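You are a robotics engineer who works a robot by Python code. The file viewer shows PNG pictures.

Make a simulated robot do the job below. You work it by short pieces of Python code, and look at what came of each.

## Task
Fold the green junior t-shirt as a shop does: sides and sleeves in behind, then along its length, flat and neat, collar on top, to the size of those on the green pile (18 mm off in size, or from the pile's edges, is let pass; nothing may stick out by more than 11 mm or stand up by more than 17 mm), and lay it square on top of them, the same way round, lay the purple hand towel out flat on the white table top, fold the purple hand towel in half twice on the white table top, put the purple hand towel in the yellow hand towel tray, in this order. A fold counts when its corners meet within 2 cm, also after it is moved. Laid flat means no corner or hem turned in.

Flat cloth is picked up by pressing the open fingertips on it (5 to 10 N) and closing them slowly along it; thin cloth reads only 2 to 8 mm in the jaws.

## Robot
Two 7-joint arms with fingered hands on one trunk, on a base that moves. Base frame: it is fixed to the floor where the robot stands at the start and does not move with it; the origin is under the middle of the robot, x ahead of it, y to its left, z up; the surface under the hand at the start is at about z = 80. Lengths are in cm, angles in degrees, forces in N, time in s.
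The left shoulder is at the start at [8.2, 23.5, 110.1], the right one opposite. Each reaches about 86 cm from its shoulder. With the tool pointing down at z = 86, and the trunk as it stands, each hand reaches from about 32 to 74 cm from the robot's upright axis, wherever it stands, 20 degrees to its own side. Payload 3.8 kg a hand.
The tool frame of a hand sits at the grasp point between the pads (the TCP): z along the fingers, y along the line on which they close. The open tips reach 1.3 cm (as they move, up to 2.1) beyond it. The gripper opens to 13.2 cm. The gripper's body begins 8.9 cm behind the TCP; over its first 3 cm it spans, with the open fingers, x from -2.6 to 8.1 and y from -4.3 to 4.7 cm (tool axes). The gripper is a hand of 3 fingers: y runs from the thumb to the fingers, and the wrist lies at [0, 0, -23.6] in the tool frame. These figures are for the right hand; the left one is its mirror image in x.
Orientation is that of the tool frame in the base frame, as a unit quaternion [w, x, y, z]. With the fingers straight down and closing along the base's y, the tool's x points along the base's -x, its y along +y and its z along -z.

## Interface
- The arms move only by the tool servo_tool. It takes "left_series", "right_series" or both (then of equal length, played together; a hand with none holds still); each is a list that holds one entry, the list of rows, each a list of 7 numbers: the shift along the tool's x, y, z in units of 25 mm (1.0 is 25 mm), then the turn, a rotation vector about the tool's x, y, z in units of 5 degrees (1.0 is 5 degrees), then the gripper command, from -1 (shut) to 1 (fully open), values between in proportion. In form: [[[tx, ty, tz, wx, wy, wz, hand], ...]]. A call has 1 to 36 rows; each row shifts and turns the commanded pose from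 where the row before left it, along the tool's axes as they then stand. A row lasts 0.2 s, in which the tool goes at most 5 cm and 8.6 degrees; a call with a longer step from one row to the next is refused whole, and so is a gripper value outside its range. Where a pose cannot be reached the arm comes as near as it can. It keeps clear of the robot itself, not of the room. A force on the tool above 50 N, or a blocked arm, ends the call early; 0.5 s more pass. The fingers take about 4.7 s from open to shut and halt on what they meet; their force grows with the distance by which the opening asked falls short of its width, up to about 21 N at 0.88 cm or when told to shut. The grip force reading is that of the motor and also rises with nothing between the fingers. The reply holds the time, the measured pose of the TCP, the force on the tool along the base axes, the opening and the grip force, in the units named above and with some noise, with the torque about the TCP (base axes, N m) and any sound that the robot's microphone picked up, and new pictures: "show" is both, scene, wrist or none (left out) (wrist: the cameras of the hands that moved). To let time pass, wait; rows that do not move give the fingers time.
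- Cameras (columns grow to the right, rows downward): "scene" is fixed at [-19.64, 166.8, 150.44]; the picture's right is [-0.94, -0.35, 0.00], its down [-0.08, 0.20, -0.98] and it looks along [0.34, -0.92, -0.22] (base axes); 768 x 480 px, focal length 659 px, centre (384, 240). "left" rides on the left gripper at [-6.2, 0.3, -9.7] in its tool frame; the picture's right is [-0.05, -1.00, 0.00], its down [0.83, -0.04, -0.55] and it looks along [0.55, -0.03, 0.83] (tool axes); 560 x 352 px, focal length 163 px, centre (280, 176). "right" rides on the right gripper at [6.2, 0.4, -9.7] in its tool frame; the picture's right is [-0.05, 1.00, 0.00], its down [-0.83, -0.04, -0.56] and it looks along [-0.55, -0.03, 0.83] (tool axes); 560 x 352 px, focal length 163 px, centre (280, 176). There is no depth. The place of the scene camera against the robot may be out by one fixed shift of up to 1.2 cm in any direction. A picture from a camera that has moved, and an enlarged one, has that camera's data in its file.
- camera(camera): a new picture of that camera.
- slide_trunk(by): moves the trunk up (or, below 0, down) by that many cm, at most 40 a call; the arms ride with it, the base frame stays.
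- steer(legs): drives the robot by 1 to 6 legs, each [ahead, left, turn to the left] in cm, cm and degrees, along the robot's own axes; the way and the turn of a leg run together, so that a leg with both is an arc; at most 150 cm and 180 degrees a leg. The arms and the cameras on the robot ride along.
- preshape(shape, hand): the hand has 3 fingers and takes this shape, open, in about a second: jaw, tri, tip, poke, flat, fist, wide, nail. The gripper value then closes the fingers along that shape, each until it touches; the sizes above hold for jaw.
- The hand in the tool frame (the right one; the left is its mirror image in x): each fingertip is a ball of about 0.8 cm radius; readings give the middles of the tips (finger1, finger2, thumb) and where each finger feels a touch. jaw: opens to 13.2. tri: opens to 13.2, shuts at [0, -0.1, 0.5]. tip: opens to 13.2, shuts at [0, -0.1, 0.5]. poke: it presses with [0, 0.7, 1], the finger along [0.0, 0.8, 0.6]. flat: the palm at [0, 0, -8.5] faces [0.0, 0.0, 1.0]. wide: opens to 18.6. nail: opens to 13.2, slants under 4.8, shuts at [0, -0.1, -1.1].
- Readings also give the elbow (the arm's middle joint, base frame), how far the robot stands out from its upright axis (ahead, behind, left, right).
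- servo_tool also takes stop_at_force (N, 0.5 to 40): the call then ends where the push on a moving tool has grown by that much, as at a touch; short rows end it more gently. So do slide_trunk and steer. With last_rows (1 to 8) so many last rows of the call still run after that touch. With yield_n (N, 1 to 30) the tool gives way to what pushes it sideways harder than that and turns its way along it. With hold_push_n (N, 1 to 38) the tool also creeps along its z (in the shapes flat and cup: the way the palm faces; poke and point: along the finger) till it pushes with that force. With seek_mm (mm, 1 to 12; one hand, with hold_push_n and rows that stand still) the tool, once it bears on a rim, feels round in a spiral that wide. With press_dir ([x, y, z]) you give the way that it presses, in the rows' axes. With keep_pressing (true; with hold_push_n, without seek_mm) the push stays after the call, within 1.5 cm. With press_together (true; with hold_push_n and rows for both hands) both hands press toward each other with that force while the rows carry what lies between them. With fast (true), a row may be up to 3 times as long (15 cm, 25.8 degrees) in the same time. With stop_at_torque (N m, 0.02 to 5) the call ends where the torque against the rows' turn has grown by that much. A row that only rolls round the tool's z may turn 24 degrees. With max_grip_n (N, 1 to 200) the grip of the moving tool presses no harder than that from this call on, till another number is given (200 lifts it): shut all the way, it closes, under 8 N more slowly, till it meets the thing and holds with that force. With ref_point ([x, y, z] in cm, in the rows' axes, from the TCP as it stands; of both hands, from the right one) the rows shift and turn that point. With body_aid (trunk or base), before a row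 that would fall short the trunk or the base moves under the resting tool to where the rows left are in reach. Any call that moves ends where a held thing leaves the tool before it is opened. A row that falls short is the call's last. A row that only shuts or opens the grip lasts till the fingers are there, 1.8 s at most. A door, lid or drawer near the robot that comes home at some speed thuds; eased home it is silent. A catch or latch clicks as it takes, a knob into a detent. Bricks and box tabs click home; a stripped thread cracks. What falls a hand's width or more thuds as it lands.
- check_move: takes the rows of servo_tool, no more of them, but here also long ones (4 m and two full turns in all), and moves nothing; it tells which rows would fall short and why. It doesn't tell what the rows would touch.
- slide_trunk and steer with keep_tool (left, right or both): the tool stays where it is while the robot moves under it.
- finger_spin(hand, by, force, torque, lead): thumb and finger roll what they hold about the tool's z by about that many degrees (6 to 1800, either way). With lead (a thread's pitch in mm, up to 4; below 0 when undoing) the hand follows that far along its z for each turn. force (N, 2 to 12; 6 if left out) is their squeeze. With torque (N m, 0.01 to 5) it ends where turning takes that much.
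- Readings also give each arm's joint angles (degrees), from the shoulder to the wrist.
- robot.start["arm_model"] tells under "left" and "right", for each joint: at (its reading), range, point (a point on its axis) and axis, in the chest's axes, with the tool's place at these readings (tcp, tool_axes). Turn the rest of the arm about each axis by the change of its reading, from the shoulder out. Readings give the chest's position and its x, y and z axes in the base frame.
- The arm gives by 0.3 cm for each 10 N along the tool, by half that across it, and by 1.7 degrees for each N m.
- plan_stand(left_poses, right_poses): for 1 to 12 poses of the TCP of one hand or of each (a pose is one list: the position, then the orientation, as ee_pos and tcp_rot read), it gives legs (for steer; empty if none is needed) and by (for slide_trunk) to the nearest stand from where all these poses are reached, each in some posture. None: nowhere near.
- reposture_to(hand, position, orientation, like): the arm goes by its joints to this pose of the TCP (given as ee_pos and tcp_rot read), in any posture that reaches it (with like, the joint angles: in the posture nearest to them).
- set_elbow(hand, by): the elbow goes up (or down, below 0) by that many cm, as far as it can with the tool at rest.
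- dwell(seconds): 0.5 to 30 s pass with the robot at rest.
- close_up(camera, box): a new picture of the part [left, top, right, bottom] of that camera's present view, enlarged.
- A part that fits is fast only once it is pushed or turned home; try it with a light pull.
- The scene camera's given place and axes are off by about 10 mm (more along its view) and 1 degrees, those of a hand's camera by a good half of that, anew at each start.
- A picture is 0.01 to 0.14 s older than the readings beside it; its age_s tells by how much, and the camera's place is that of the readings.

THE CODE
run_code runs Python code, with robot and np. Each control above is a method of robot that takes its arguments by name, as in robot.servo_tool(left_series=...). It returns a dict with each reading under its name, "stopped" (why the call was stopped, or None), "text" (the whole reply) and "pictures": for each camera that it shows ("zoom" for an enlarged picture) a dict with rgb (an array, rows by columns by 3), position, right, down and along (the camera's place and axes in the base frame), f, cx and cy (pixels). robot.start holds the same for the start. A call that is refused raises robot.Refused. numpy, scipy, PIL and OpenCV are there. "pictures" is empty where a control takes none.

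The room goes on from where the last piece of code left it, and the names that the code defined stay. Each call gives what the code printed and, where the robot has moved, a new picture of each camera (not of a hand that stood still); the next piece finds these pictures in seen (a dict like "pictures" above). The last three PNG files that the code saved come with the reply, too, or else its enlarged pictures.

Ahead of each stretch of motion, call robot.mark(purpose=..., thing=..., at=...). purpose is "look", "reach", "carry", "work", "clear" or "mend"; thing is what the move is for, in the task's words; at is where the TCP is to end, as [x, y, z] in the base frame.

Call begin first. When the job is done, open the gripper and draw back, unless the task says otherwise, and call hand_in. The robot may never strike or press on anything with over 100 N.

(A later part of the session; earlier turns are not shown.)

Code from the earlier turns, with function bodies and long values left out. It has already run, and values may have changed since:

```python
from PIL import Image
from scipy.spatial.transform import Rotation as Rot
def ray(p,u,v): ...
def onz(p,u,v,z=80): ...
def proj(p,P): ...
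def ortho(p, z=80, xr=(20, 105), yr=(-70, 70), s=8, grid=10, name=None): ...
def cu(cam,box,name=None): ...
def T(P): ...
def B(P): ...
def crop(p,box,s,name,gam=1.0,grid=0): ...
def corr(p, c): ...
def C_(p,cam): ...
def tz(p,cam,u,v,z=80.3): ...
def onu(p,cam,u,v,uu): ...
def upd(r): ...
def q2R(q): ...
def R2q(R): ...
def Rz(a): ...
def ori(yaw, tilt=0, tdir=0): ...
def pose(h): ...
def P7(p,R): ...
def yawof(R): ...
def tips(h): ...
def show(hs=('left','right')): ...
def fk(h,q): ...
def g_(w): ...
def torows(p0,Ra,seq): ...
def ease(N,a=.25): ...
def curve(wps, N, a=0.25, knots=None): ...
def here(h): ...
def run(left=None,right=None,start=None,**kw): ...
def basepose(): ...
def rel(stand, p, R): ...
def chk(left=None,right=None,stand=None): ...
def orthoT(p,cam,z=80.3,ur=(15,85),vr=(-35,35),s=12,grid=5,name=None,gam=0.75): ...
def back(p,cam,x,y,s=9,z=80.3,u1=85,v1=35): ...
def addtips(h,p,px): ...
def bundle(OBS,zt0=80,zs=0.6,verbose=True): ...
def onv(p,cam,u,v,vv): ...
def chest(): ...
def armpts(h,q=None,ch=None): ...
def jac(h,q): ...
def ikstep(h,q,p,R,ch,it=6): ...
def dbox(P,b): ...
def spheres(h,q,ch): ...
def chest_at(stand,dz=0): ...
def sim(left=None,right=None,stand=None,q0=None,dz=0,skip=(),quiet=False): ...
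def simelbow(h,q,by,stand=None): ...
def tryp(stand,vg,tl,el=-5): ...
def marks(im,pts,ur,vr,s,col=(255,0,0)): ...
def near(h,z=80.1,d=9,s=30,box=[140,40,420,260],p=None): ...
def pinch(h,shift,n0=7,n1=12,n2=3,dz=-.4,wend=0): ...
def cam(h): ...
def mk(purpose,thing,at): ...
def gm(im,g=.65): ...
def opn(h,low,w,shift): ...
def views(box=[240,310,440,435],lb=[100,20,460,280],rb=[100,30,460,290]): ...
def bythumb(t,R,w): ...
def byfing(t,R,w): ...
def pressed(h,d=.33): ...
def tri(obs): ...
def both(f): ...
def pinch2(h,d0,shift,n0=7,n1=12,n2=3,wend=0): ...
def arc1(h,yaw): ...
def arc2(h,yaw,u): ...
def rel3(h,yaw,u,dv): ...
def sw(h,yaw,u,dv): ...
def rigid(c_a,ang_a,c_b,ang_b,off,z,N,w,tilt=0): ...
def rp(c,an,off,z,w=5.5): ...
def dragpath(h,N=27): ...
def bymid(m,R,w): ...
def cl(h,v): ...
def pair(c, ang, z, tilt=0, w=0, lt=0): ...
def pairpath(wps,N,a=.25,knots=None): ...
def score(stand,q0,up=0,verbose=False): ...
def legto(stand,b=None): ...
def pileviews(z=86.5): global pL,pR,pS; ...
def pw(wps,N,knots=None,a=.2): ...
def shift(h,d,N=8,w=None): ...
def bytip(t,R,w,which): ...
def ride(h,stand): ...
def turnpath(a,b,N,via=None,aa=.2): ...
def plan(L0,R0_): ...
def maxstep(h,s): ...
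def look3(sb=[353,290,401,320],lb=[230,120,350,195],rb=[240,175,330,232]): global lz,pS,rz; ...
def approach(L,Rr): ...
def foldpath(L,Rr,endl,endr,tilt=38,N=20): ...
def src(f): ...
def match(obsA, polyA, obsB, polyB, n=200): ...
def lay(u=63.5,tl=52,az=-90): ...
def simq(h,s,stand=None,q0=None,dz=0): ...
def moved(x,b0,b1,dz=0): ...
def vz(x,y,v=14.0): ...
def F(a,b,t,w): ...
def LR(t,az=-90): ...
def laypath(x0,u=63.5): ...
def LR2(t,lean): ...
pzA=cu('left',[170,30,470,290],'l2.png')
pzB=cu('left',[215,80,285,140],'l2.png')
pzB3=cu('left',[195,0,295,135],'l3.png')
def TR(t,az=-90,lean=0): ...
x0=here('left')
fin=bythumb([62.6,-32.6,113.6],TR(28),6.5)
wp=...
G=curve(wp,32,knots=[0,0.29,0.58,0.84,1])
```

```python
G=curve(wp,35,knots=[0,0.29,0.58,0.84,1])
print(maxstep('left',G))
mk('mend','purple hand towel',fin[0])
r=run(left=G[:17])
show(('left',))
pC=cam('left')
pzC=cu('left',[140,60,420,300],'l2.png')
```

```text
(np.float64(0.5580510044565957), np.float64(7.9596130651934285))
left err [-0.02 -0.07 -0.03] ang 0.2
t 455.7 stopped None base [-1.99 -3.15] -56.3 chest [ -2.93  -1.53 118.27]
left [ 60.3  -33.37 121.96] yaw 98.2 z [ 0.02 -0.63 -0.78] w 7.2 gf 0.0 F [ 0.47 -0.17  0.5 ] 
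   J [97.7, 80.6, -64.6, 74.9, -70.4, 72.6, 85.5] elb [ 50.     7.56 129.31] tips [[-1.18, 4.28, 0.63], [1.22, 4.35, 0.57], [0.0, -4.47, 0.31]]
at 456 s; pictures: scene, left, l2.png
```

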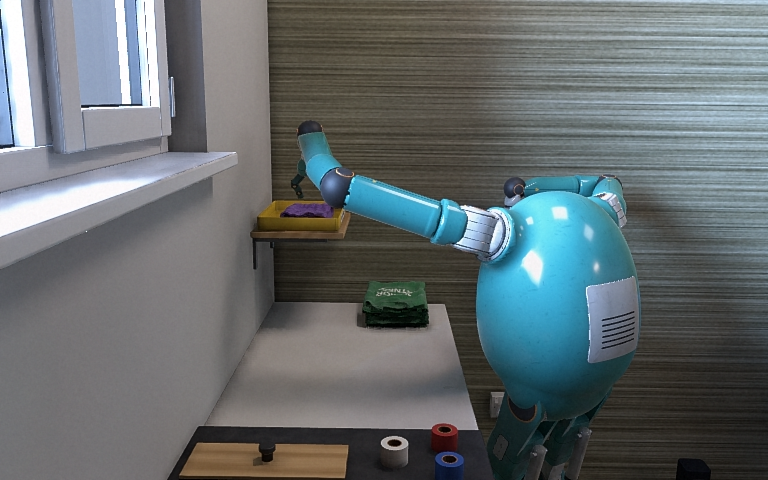

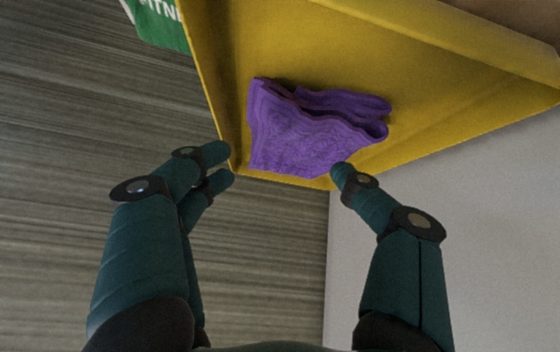

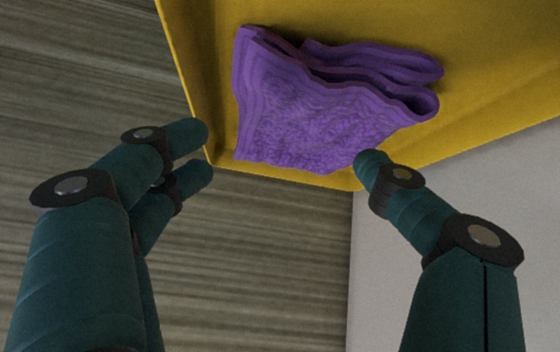

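```python
pzC1=cu('left',[240,62,330,122],'l2.png')
pzC2=cu('left',[320,80,410,150],'l3.png')
im=Image.fromarray((255*(pzC1['rgb']/255.)**0.5).astype('uint8')).rotate(180).resize((1120,704),Image.BICUBIC); im.save('l2g.png')
```

```text
at 456 s; pictures: l2.png, l3.png, l2g.png
```

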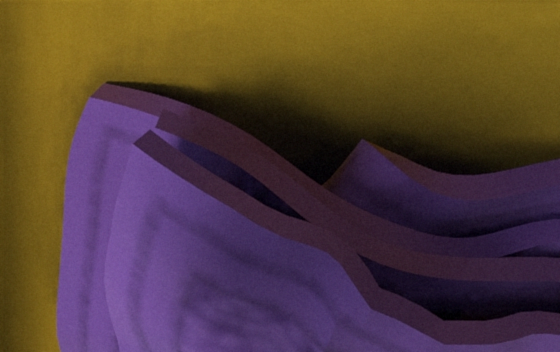

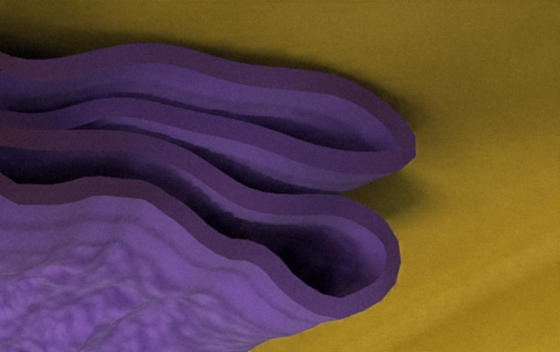

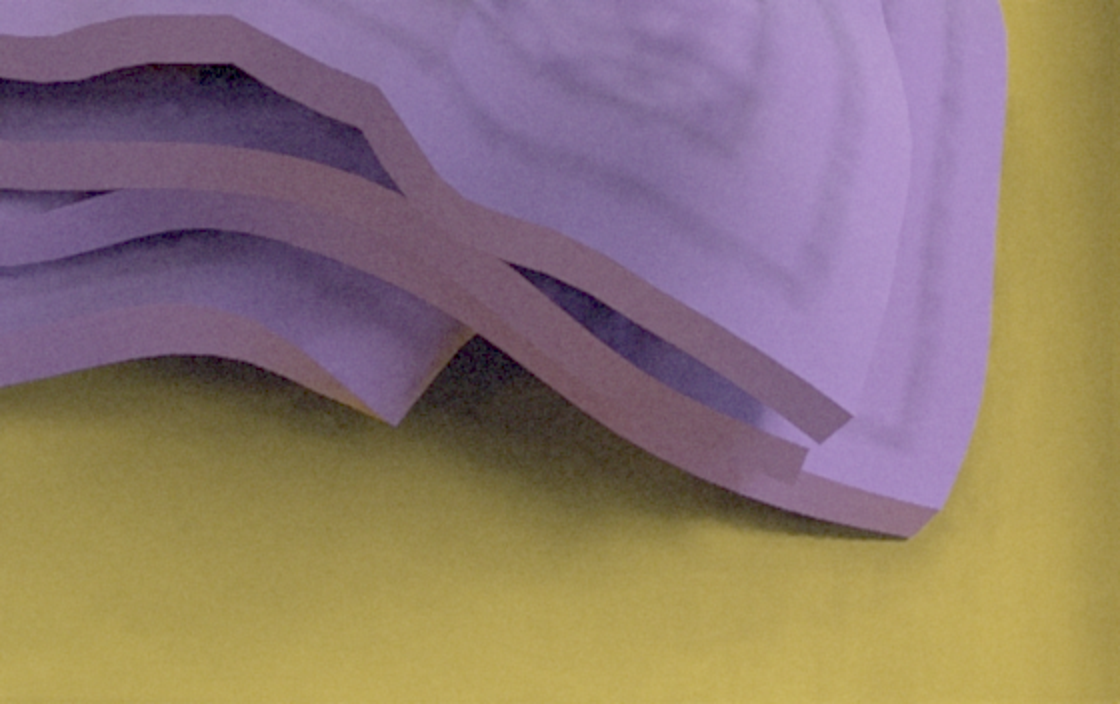

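```python
print('FL',tri([('left',pzC1,91,97),('left',pzB,242,329)]))
print('FR',tri([('left',pzC1,156,128),('left',pzB,245,294)]))
print('NR',tri([('left',pzC1,134,146),('left',pzB,257,328)]))
print('kink',tri([('left',pzC1,362,140),('left',pzB,202,98)]))
psn=cu('scene',[270,195,350,228],'s1.png')
print('lower tube',tri([('left',pzC2,415,150),('left',pzA,168,72)]))
print('upper tube',tri([('left',pzC2,400,262),('left',pzA,209,42)]))
```

```text
FL (array([ 56.74, -34.45, 113.3 ]), [0.08, 0.07])
FR (array([ 57.86, -33.75, 114.3 ]), [0.08, 0.08])
NR (array([ 57.67, -33.09, 115.35]), [0.07, 0.06])
kink (array([ 60.97, -33.92, 113.34]), [0.08, 0.07])
lower tube (array([ 70.34, -33.77, 113.44]), [0.18, 0.16])
upper tube (array([ 71.39, -35.42, 114.71]), [0.21, 0.2])
at 456 s; pictures: s1.png
```

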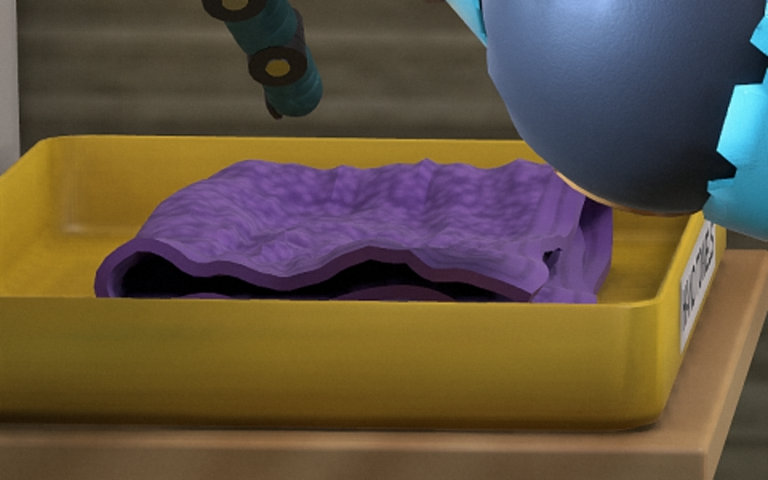

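```python
r=run(left=G[17:])
show(('left',)); print(tips('left'))
pD=cam('left')
pzD=cu('left',[160,40,440,290],'l2.png')
ps=cu('scene',[250,160,370,240],'s1.png')
```

```text
left err [0.09 0.06 0.03] ang 0.5
t 459.5 stopped None base [-1.99 -3.15] -56.3 chest [ -2.94  -1.52 118.27]
left [ 62.69 -35.97 115.91] yaw 179.6 z [ 0.   -0.47 -0.88] w 6.54 gf 0.0 F [0.13 0.06 0.6 ] 
   J [100.6, 68.8, -73.7, 58.0, -71.0, 78.1, 158.3] elb [ 49.25   0.82 128.91] tips [[-1.22, 4.11, 0.49], [1.19, 4.11, 0.5], [-0.02, -4.2, 0.37]]
[[ 61.44 -39.82 117.42]
 [ 63.85 -39.83 117.42]
 [ 62.7  -32.45 113.6 ]]
at 460 s; pictures: scene, left, l2.png, s1.png
```

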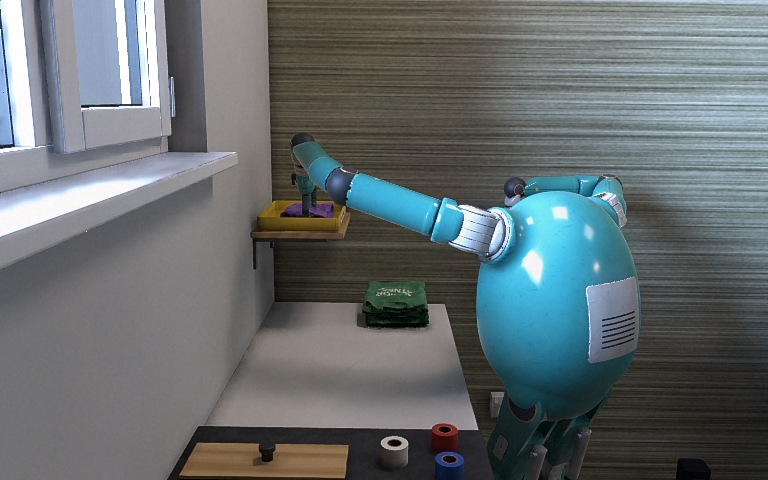

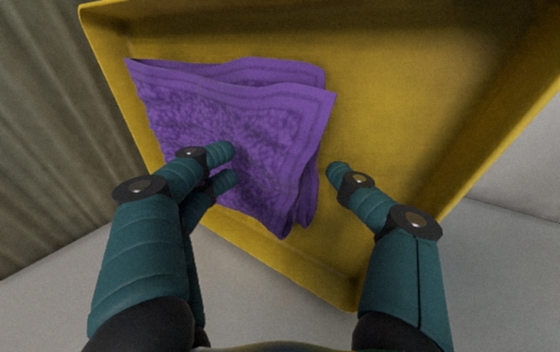

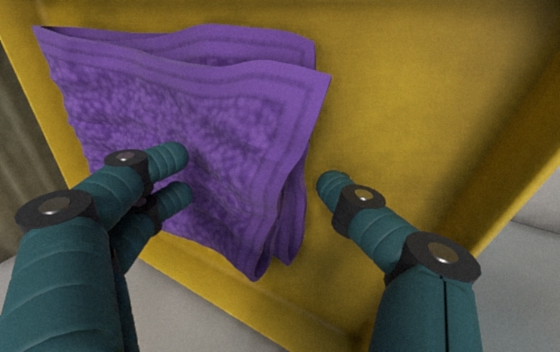

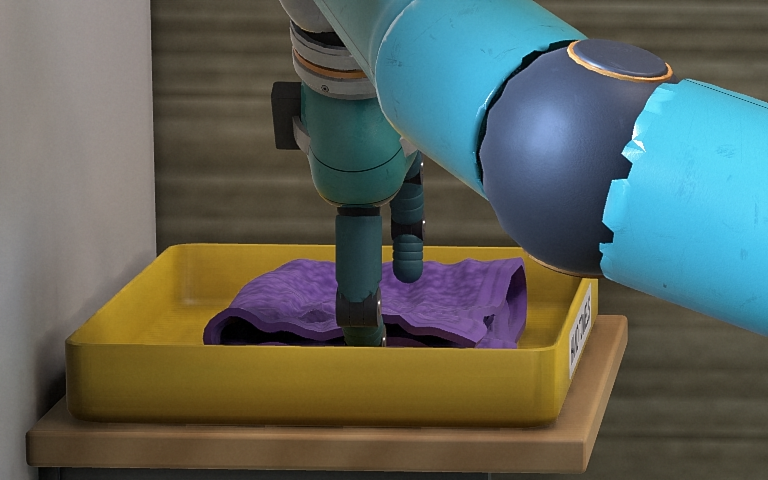

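```python
print(T(pD['position']))
print('NR',tri([('left',pzD,332,75),('left',pzB,257,328)]),tri([('left',pzD,332,75),('left',pzC1,134,146)]))
print('FL',tri([('left',pzD,314,42),('left',pzB,242,329)]))
print('upper tube',tri([('left',pzD,257,281),('left',pzC2,400,262)]),tri([('left',pzD,257,281),('left',pzA,209,42)]))
print('lower tube',tri([('left',pzD,291,265),('left',pzC2,415,150)]),tri([('left',pzD,291,265),('left',pzA,168,72)]))
pzD2=cu('left',[280,100,370,210],'l3.png')
crop(pzD2,[130,0,430,352],3,'l3g.png',gam=0.55,grid=20)
```

```text
[ 56.31 -31.64 124.66]
NR (array([ 57.43, -33.37, 115.04]), [0.09, 0.08]) (array([ 57.52, -33.37, 114.93]), [0.16, 0.15])
FL (array([ 56.47, -34.83, 112.9 ]), [0.06, 0.05])
upper tube (array([ 71.67, -35.43, 114.77]), [0.17, 0.16]) (array([ 71.17, -35.39, 115.27]), [0.06, 0.06])
lower tube (array([ 70.27, -33.54, 113.49]), [0.1, 0.1]) (array([ 70.27, -33.7 , 113.35]), [0.18, 0.18])
at 460 s; pictures: l3.png, l3g.png
```

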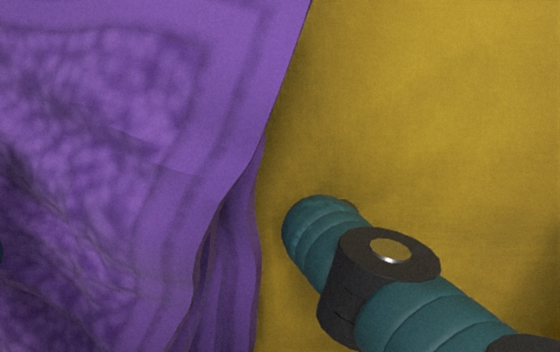

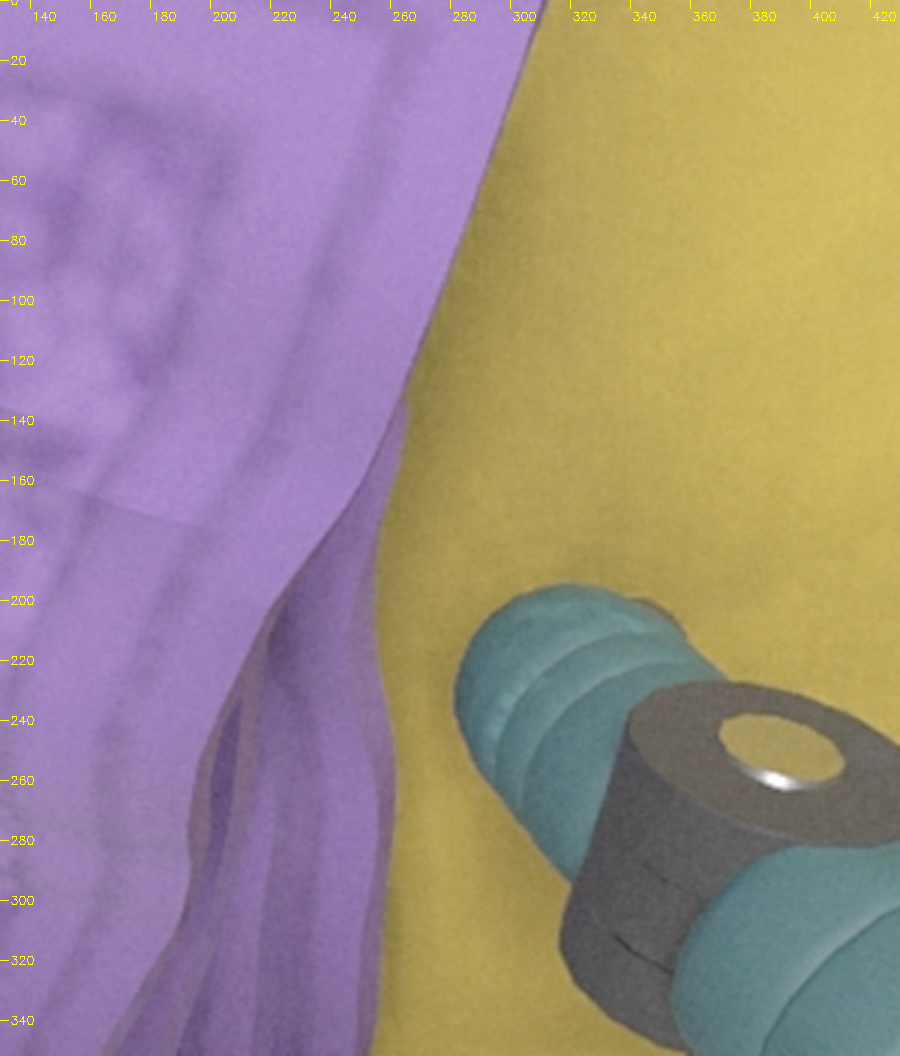

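```python
tu=62.3
s=curve([here('left'),bythumb([tu,-32.7,113.45],TR(25),6.5)],3)+[bythumb([tu,-32.7,113.45-0.1*i],TR(25),6.5) for i in range(1,8)]
r=run(left=s,stop_at_force=1.2)
show(('left',)); print(tips('left'))
```

```text
left err [-0.08 -0.07  0.41] ang 0.5
STOPPED stopped in row 7 (left hand): the force on the tool changed by as much as was asked; the commanded pose now lies on the row's line, as far along as the tool got
t 461.5 stopped stopped in row 7 (left hand): the force on the tool changed by as much as was asked; the commanded pose now lies on the row's line, as far along as the tool got base [-1.99 -3.15] -56.3 chest [ -2.94  -1.52 118.27]
left [ 62.22 -36.32 115.26] yaw -179.7 z [ 0.   -0.42 -0.91] w 6.51 gf 0.1 F [ 0.28 -0.1   0.6 ] 
   J [101.8, 65.9, -75.0, 54.7, -71.8, 81.2, 158.8] elb [ 48.77  -0.81 128.99] tips [[-1.22, 4.11, 0.49], [1.19, 4.11, 0.5], [0.01, -4.1, 0.4]]
[[ 61.02 -40.27 116.53]
 [ 63.43 -40.26 116.52]
 [ 62.21 -32.76 113.19]]
at 462 s; pictures: scene, left
```

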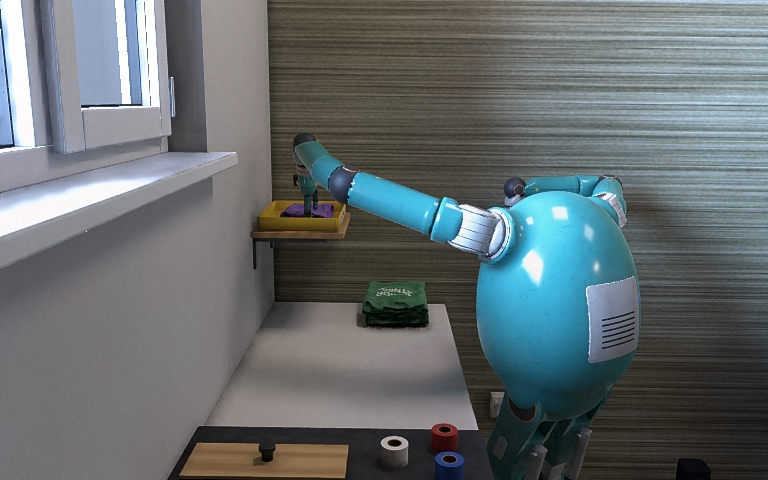

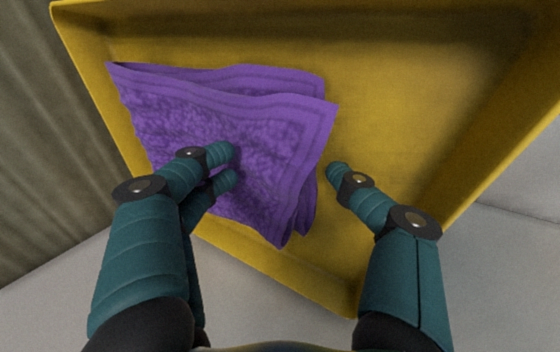

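```python
show(); print(tips('left'))
pzD2=cu('left',[270,95,380,215],'l3.png')
ps=cu('scene',[250,160,370,240],'s1.png')
```

```text
t 461.5 stopped stopped in row 7 (left hand): the force on the tool changed by as much as was asked; the commanded pose now lies on the row's line, as far along as the tool got base [-1.99 -3.15] -56.3 chest [ -2.94  -1.52 118.27]
left [ 62.22 -36.32 115.26] yaw -179.7 z [ 0.   -0.42 -0.91] w 6.51 gf 0.1 F [ 0.28 -0.1   0.6 ] 
   J [101.8, 65.9, -75.0, 54.7, -71.8, 81.2, 158.8] elb [ 48.77  -0.81 128.99] tips [[-1.22, 4.11, 0.49], [1.19, 4.11, 0.5], [0.01, -4.1, 0.4]]
right [ -1.77 -46.55  98.99] yaw 34.1 z [-0.  0. -1.] w 2.82 gf 0.2 F [-0.47  0.17 -0.1 ] 
   J [78.0, 77.2, -61.6, 124.7, -83.5, 89.7, 65.1] elb [-31.61 -48.51 122.5 ] tips [[1.21, 2.25, 0.59], [-1.23, 2.19, 0.52], [0.03, -2.42, 0.3]]
[[ 61.02 -40.27 116.53]
 [ 63.43 -40.26 116.52]
 [ 62.21 -32.76 113.19]]
at 462 s; pictures: l3.png, s1.png
```

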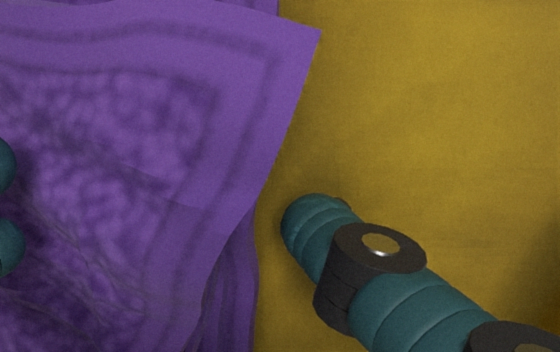

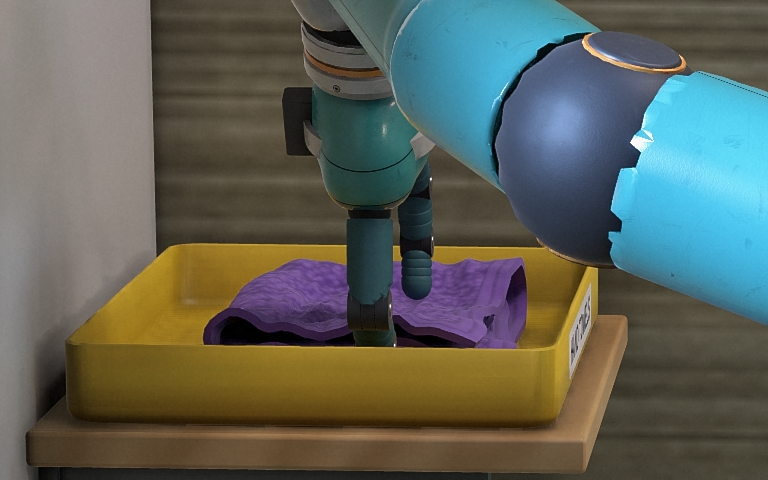

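```python
tu=62.25
s=curve([here('left'),bythumb([tu,-34.4,113.2],TR(26),6.5)],7)
mk('mend','purple hand towel',s[-1][0])
r=run(left=s,stop_at_force=4)
show(('left',)); print(tips('left'))
pzD2=cu('left',[270,95,380,215],'l3.png')
crop(pzD2,[130,0,430,352],3,'l3g.png',gam=0.55,grid=20)
```

```text
left err [0.   0.1  0.02] ang 0.4
t 463.4 stopped None base [-1.99 -3.15] -56.3 chest [ -2.94  -1.52 118.27]
left [ 62.25 -37.81 115.38] yaw 179.8 z [-0.01 -0.44 -0.9 ] w 6.56 gf 0.1 F [0.42 0.27 0.4 ] 
   J [101.8, 63.6, -74.5, 51.4, -71.6, 80.3, 157.2] elb [ 48.41  -2.09 128.8 ] tips [[-1.22, 4.11, 0.49], [1.19, 4.11, 0.5], [0.01, -4.16, 0.43]]
[[ 61.02 -41.71 116.75]
 [ 63.43 -41.73 116.74]
 [ 62.27 -34.27 113.16]]
at 464 s; pictures: scene, left, l3.png, l3g.png
```

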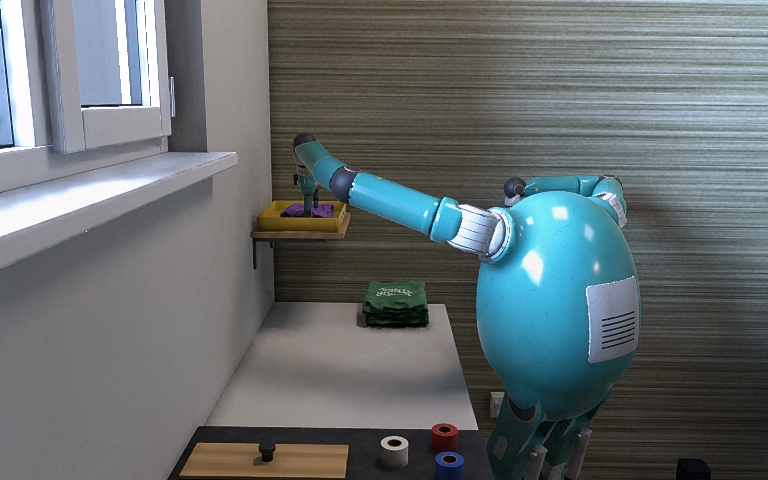

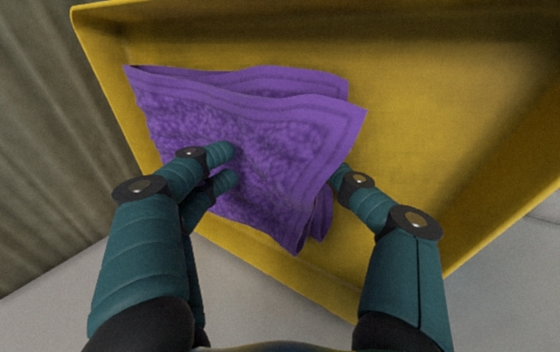

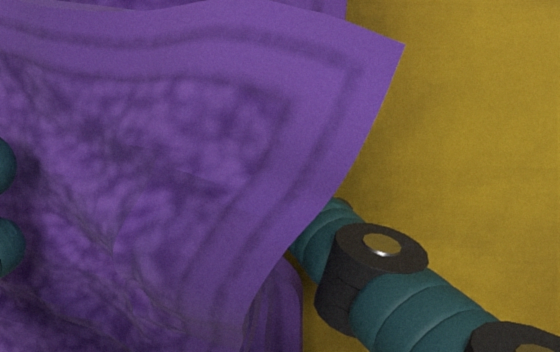

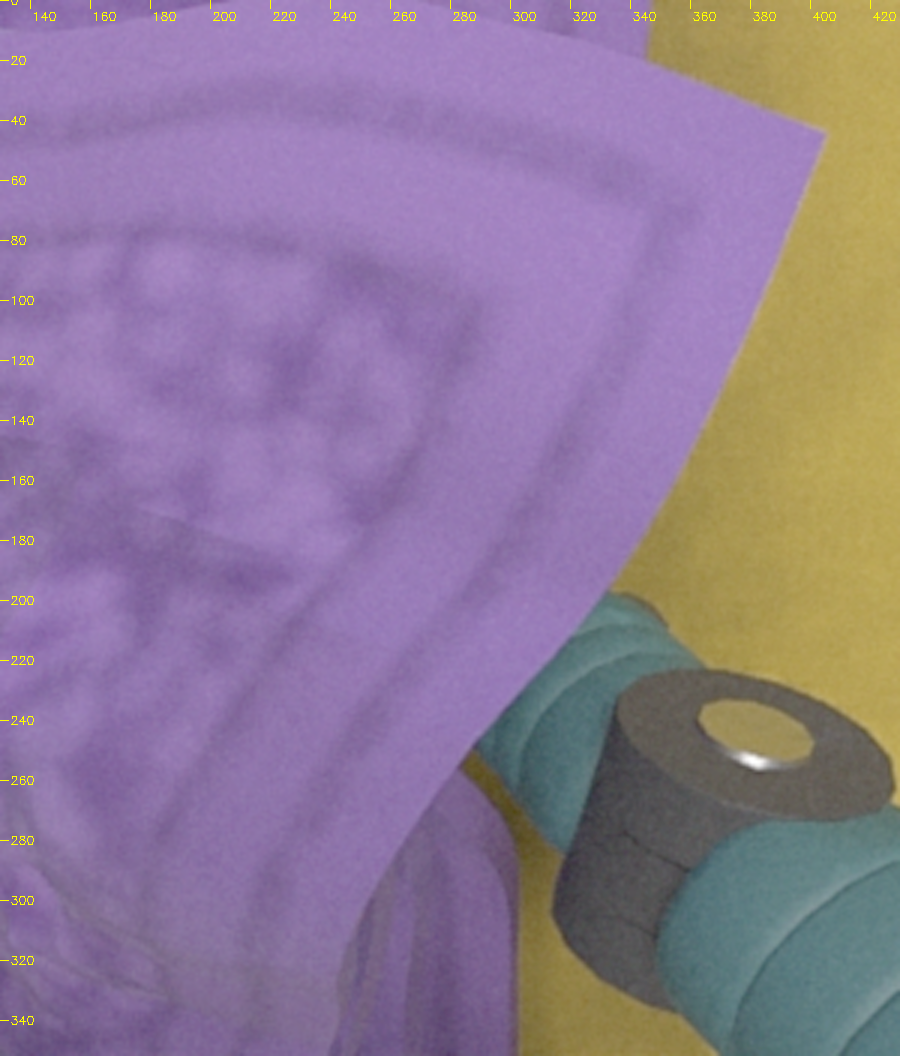

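```python
s=curve([here('left'),bythumb([tu,-35.0,113.8],TR(34),5.6),bythumb([tu,-35.7,115.0],TR(45),4.6),bythumb([tu,-36.2,116.3],TR(55),4.0)],14)
print(maxstep('left',s)); sim(left=s)
r=run(left=s,stop_at_force=5)
show(('left',)); print(tips('left'))
pzE=cu('left',[190,50,410,270],'l3.png')
ps=cu('scene',[250,160,370,240],'s1.png')
```

```text
(np.float64(0.3726664849465552), np.float64(2.732689303892771))
left ikerr 0.0 q [ 87.  82. -64.  77. -62.  49. 157.] elb [ 50.81   8.77 126.14] {'tray': (4.7, 13, 'palm')} 
    qmin [ 87.  64. -74.  52. -72.  49. 157.] qmax [102.  82. -64.  77. -62.  80. 160.]
  arm-arm (37.0, 2, 'upper', 'upper')
left err [-0.02 -0.1  -0.01] ang 0.6
t 466.6 stopped None base [-1.99 -3.15] -56.3 chest [ -2.94  -1.52 118.27]
left [ 62.23 -37.61 118.85] yaw -179.8 z [ 0.01 -0.81 -0.58] w 4.14 gf 0.2 F [0.44 0.05 0.1 ] 
   J [87.2, 81.5, -63.9, 77.3, -63.4, 49.3, 158.4] elb [ 50.8    8.65 126.19] tips [[-1.27, 2.8, 0.51], [1.3, 2.89, 0.44], [0.03, -3.03, 0.41]]
[[ 60.97 -39.66 120.83]
 [ 63.54 -39.64 120.95]
 [ 62.25 -36.19 116.14]]
at 467 s; pictures: scene, left, l3.png, s1.png
```

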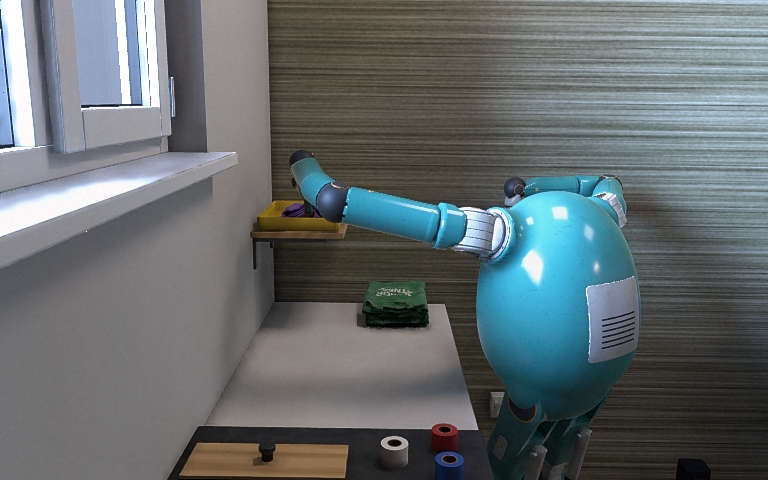

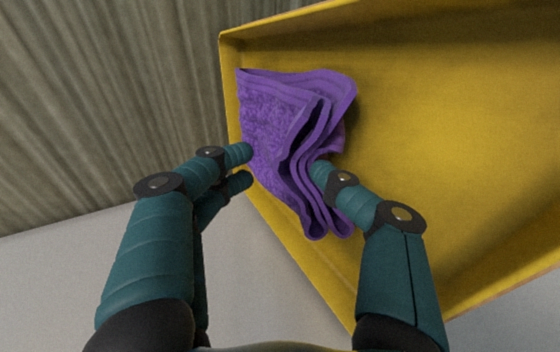

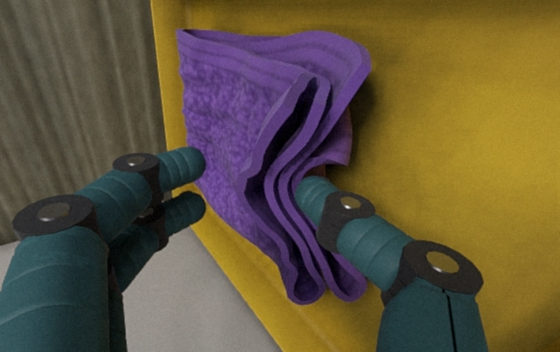

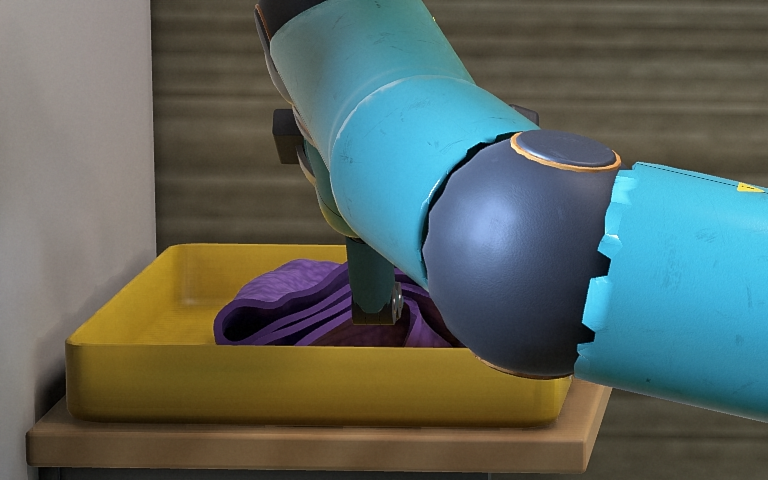

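```python
pzE=cu('left',[275,65,385,205],'l3.png')
crop(pzE,[140,0,420,352],3.2,'l3g.png',gam=0.55,grid=20)
print(T(pzE['position']))
```

```text
[ 55.85 -29.88 124.79]
at 467 s; pictures: l3.png, l3g.png
```

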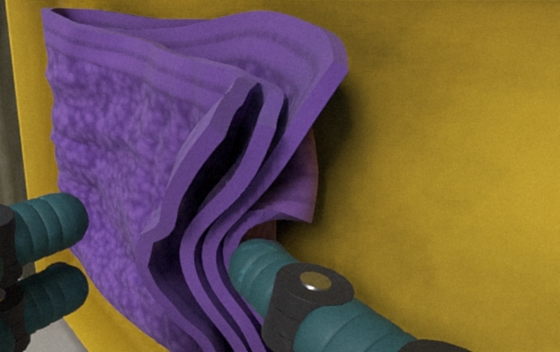

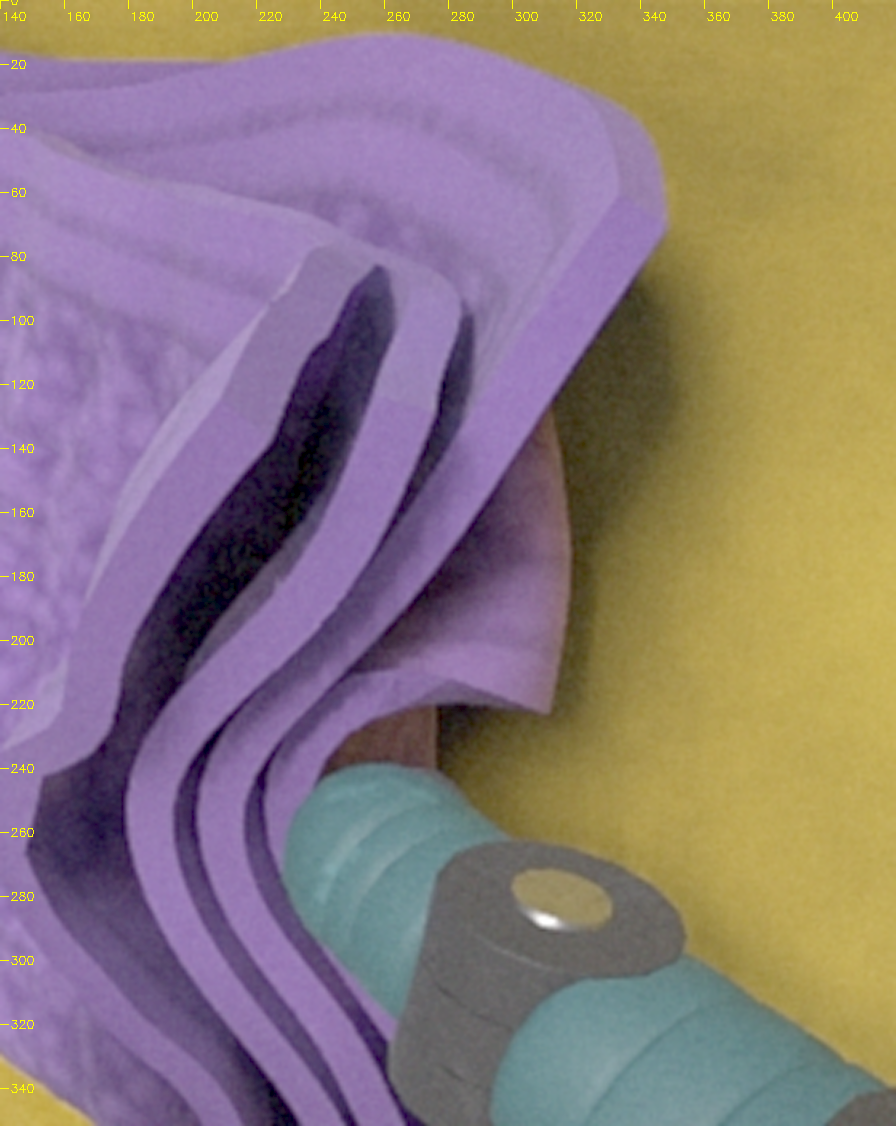

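```python
print('NL if on floor',tz(pzE,'left',312,222,112.4),tz(pzE,'left',312,222,113.2))
t0=tips('left')[2]; print(t0)
R55=TR(55)
s=[bythumb([tu,-36.2,116.3],R55,w_) for w_ in np.linspace(4.1,1.3,7)[1:]]
pe=s[-1][0]
s+=[(pe,R55,w_) for w_ in (0.8,0.3,0,0,0)]
r=run(left=s,max_grip_n=8)
show(('left',)); print(tips('left'))
pzE=cu('left',[220,50,400,260],'l3.png')
```

```text
NL if on floor [ 62.04 -37.   112.4 ] [ 61.64 -36.53 113.2 ]
[ 62.25 -36.19 116.14]
left err [0.01 0.   0.04] ang 0.2
t 469.7 stopped None base [-1.99 -3.15] -56.3 chest [ -2.94  -1.52 118.27]
left [ 62.26 -36.73 117.8 ] yaw 179.8 z [ 0.   -0.82 -0.57] w 0.3 gf 7.9 F [ 0.5  -0.08  0.2 ] 
   J [84.7, 83.2, -63.3, 79.3, -61.8, 47.6, 156.6] elb [ 50.79   9.72 125.8 ] tips [[-1.22, 0.79, 0.37], [1.2, 0.42, 0.32], [-0.05, -0.56, 0.17]]
[[ 61.04 -37.48 118.23]
 [ 63.46 -37.23 117.96]
 [ 62.21 -36.55 117.24]]
at 470 s; pictures: scene, left, l3.png
```

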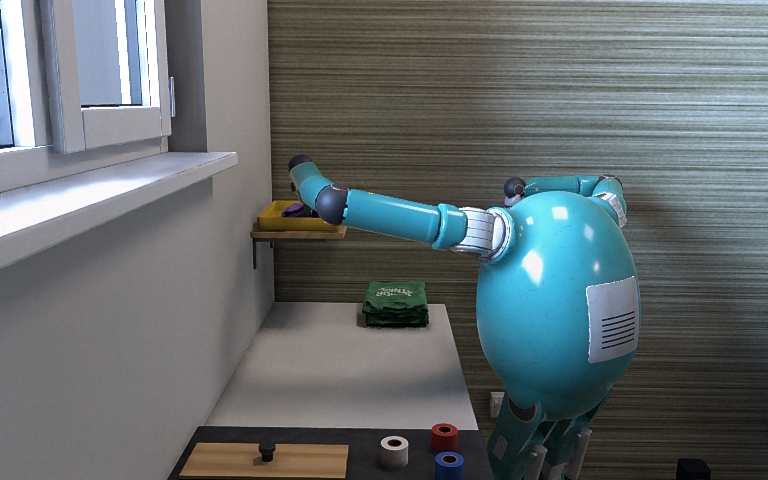

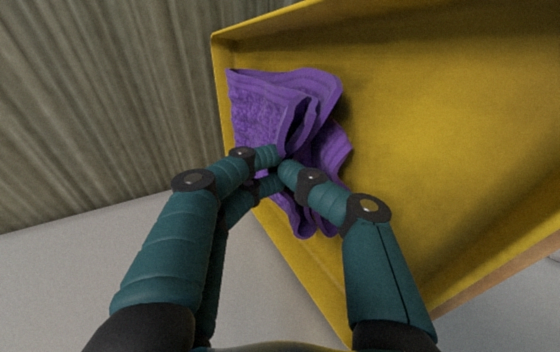

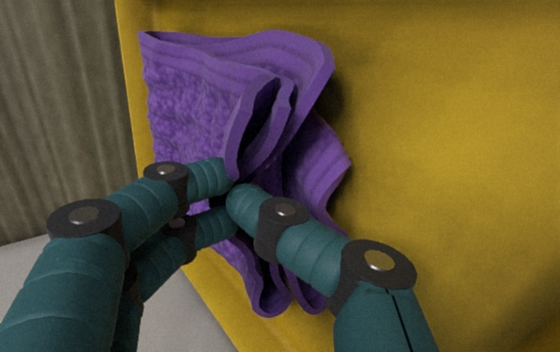

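```python
pzE=cu('left',[265,60,385,250],'l3.png')
crop(pzE,[160,0,400,352],3.4,'l3g.png',gam=0.55,grid=20)
ps=cu('scene',[270,190,350,230],'s1.png')
print(T(pzE['position']))
```

```text
[ 55.94 -28.9  123.69]
at 470 s; pictures: l3.png, l3g.png, s1.png
```

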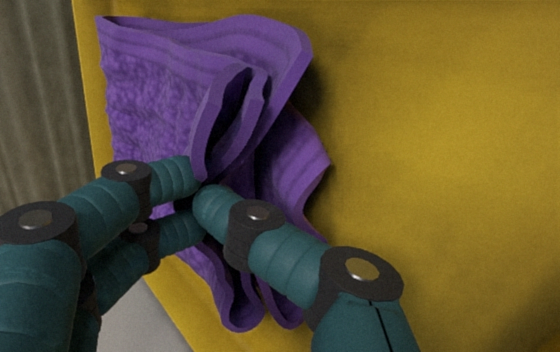

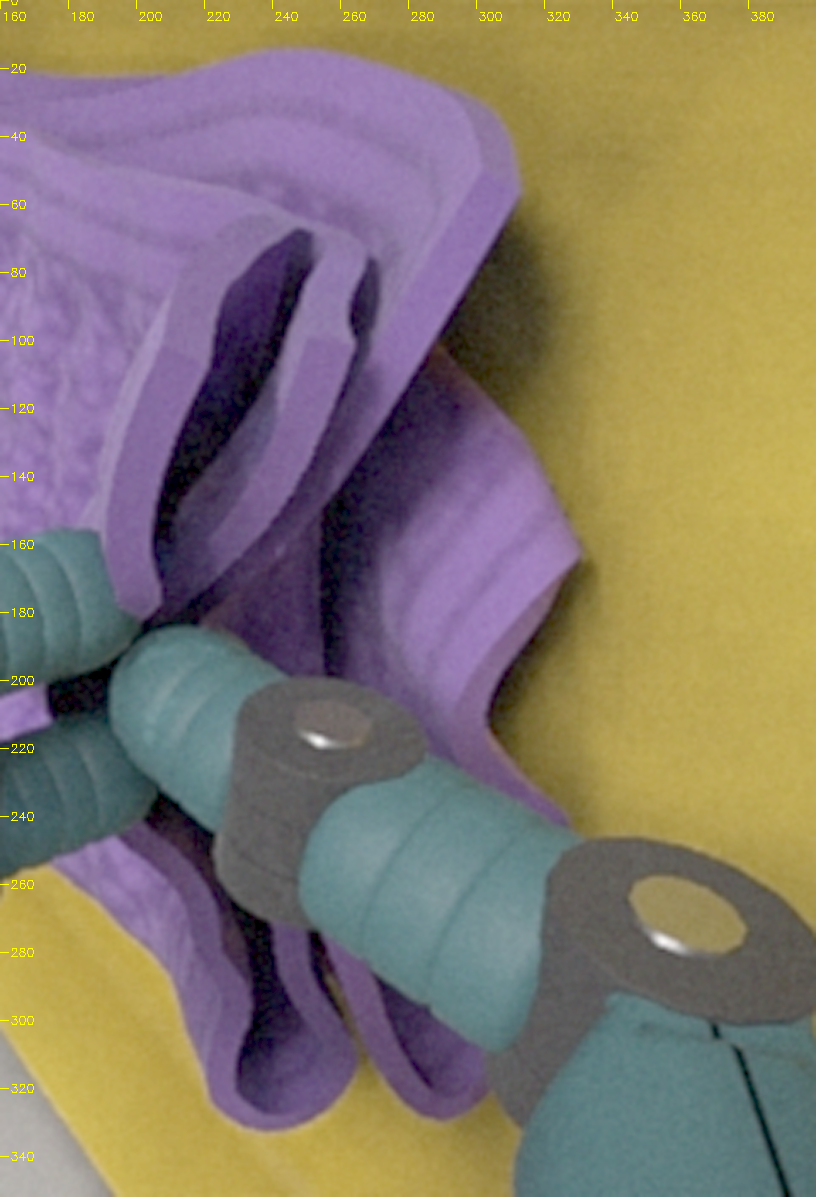

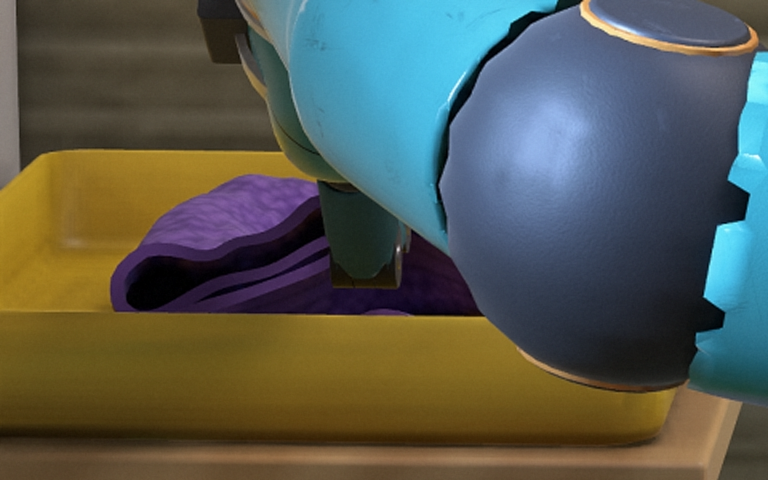

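```python
for z in (112.5,113,113.5): print('kink',z,tz(pzE,'left',330,163,z),' roll mid',tz(pzE,'left',314,130,z),' roll far',tz(pzE,'left',288,101,z))
print('hump',tz(pzE,'left',297,212,114.3),onv(ps,'scene',385,311,-34.8))
print('hem on floor',tz(pzE,'left',326,243,112.5))
for z in (112.8,114,115): print('FL',z,tz(pzE,'left',308,55,z))
print('tubes',tz(pzE,'left',292,329,113.3),tz(pzE,'left',240,332,114.8))
print('fold',tz(pzE,'left',97,18,115.5),tz(pzE,'left',112,150,115))
pf=cam('left'); orthoT(pf,'left',z=113.2,ur=(51,78),vr=(-60,-26),s=26,grid=2,name='o1.png',gam=0.6)
```

```text
kink 112.5 [ 60.79 -34.86 112.5 ]  roll mid [ 59.76 -36.   112.5 ]  roll far [ 58.98 -37.63 112.5 ]
kink 113 [ 60.57 -34.59 113.  ]  roll mid [ 59.59 -35.67 113.  ]  roll far [ 58.84 -37.23 113.  ]
kink 113.5 [ 60.35 -34.32 113.5 ]  roll mid [ 59.42 -35.35 113.5 ]  roll far [ 58.7  -36.83 113.5 ]
hump [ 62.43 -34.57 114.3 ] [ 62.03 -34.8  114.62]
hem on floor [ 64.29 -33.84 112.5 ]
FL 112.8 [ 57.1  -36.92 112.8 ]
FL 114 [ 56.97 -36.02 114.  ]
FL 115 [ 56.86 -35.26 115.  ]
tubes [ 69.65 -33.54 113.3 ] [ 71.35 -35.67 114.8 ]
fold [ 56.7  -52.26 115.5 ] [ 66.58 -53.59 115.  ]
at 470 s; pictures: o1.png
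```

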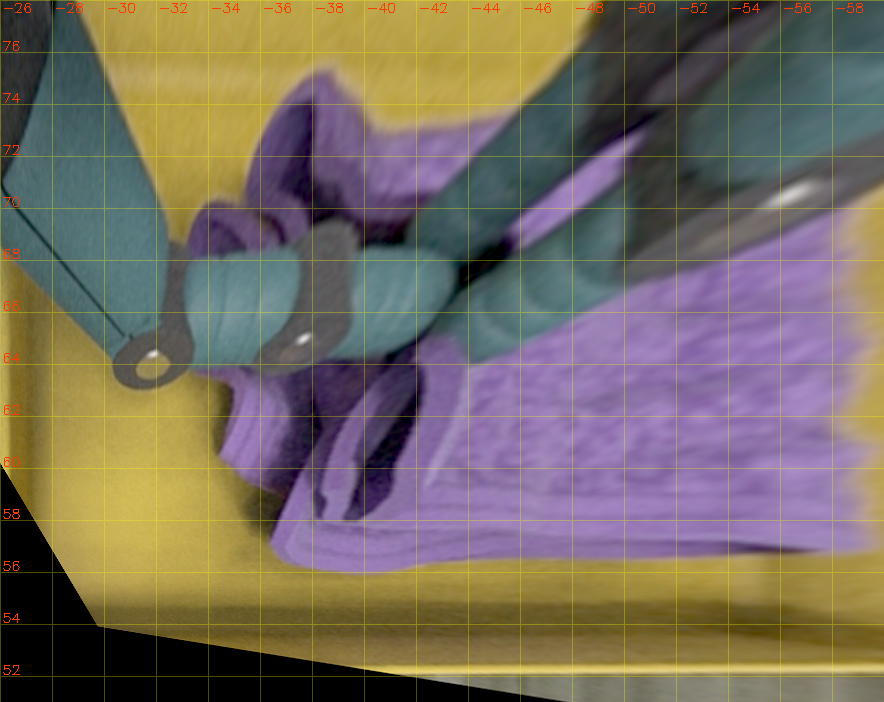

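```python
tu=62.2
p,R,w=here('left')
s=curve([(p,R,0.3),bythumb([tu,-34.7,116.4],TR(46),2.8),bythumb([tu,-33.1,115.3],TR(33,lean=4),5.8),bythumb([tu,-32.3,114.2],TR(23,lean=8),8.0),bythumb([tu,-32.5,113.45],TR(18,lean=10),9.2)],20)
print(maxstep('left',s)); sim(left=s); chk(left=s)
for x in s[::3]+[s[-1]]:
    p,R,w=x; print((p+R@np.array([1.2,w/2+0.8,0.5])).round(2),(p+R@np.array([-1.2,w/2+0.8,0.5])).round(2),(p+R@np.array([0,-w/2-0.85,0.4])).round(2),round(w,1))
```

```text
(np.float64(0.4457527668360834), np.float64(2.588787594764354))
left ikerr 0.0 q [109.  62. -87.  57. -77.  80. 162.] elb [ 47.22  -3.02 131.44] {'tray': (3.7, 0, 'palm')} 
    qmin [ 85.  62. -87.  57. -77.  48. 157.] qmax [109.  83. -63.  79. -62.  80. 163.]
  arm-arm (36.9, 14, 'upper', 'upper')
every row is in reach
left fingertips at the last pose, as now bent (base frame): [[70.2, -15.4, 115.1], [72.3, -14.2, 115.5], [70.8, -13.6, 115.1]]
[ 63.46 -37.68 118.34] [ 61.06 -37.67 118.34] [ 62.26 -36.43 116.75] 0.4
[ 63.44 -37.6  119.  ] [ 61.04 -37.6  119.  ] [ 62.24 -35.58 116.66] 1.4
[ 63.36 -38.12 119.63] [ 60.96 -38.12 119.6 ] [ 62.2  -34.42 116.23] 3.4
[ 63.2  -39.   119.51] [ 60.8  -39.   119.39] [ 62.2  -33.5  115.57] 5.1
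[ 63.01 -40.05 118.94] [ 60.63 -40.05 118.7 ] [ 62.2  -32.67 114.89] 6.7
[ 62.86 -41.52 117.79] [ 60.49 -41.52 117.43] [ 62.2  -32.27 114.05] 8.3
[ 62.82 -42.76 116.93] [ 60.45 -42.76 116.52] [ 62.2  -32.48 113.49] 9.1
[ 62.82 -42.85 116.87] [ 60.45 -42.85 116.45] [ 62.2  -32.5  113.45] 9.2
at 470 s; pictures: scene
```

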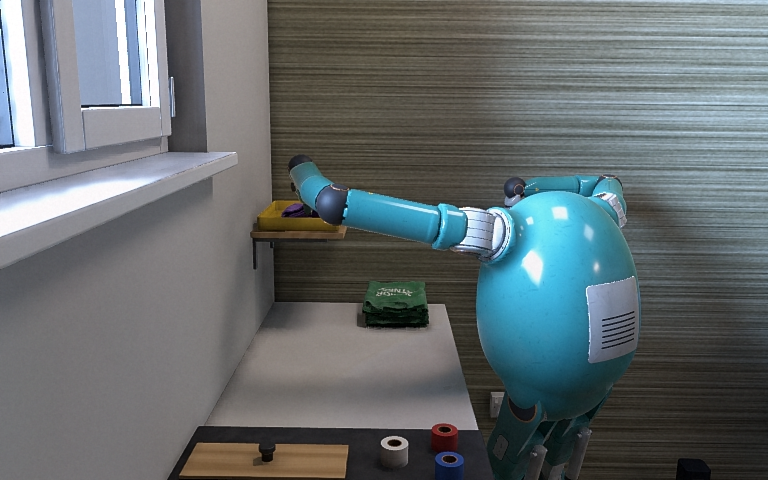

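```python
r=run(left=s[:7])
show(('left',)); print(tips('left'))
pzE=cu('left',[220,50,400,260],'l3.png')
ps=cu('scene',[270,190,350,230],'s1.png')
```

```text
left err [ 0.01  0.04 -0.02] ang 0.5
t 471.5 stopped None base [-1.99 -3.15] -56.3 chest [ -2.94  -1.54 118.27]
left [ 62.19 -35.94 118.24] yaw 179.6 z [ 0.   -0.69 -0.72] w 3.39 gf 0.1 F [ 0.38 -0.14  0.2 ] 
   J [92.9, 79.1, -66.7, 72.6, -67.0, 62.4, 160.1] elb [ 50.49   6.85 127.48] tips [[-1.19, 2.44, 0.61], [1.13, 2.46, 0.44], [0.01, -2.62, 0.46]]
[[ 60.99 -38.12 119.48]
 [ 63.31 -38.02 119.63]
 [ 62.22 -34.37 116.09]]
at 472 s; pictures: scene, left, l3.png, s1.png
```

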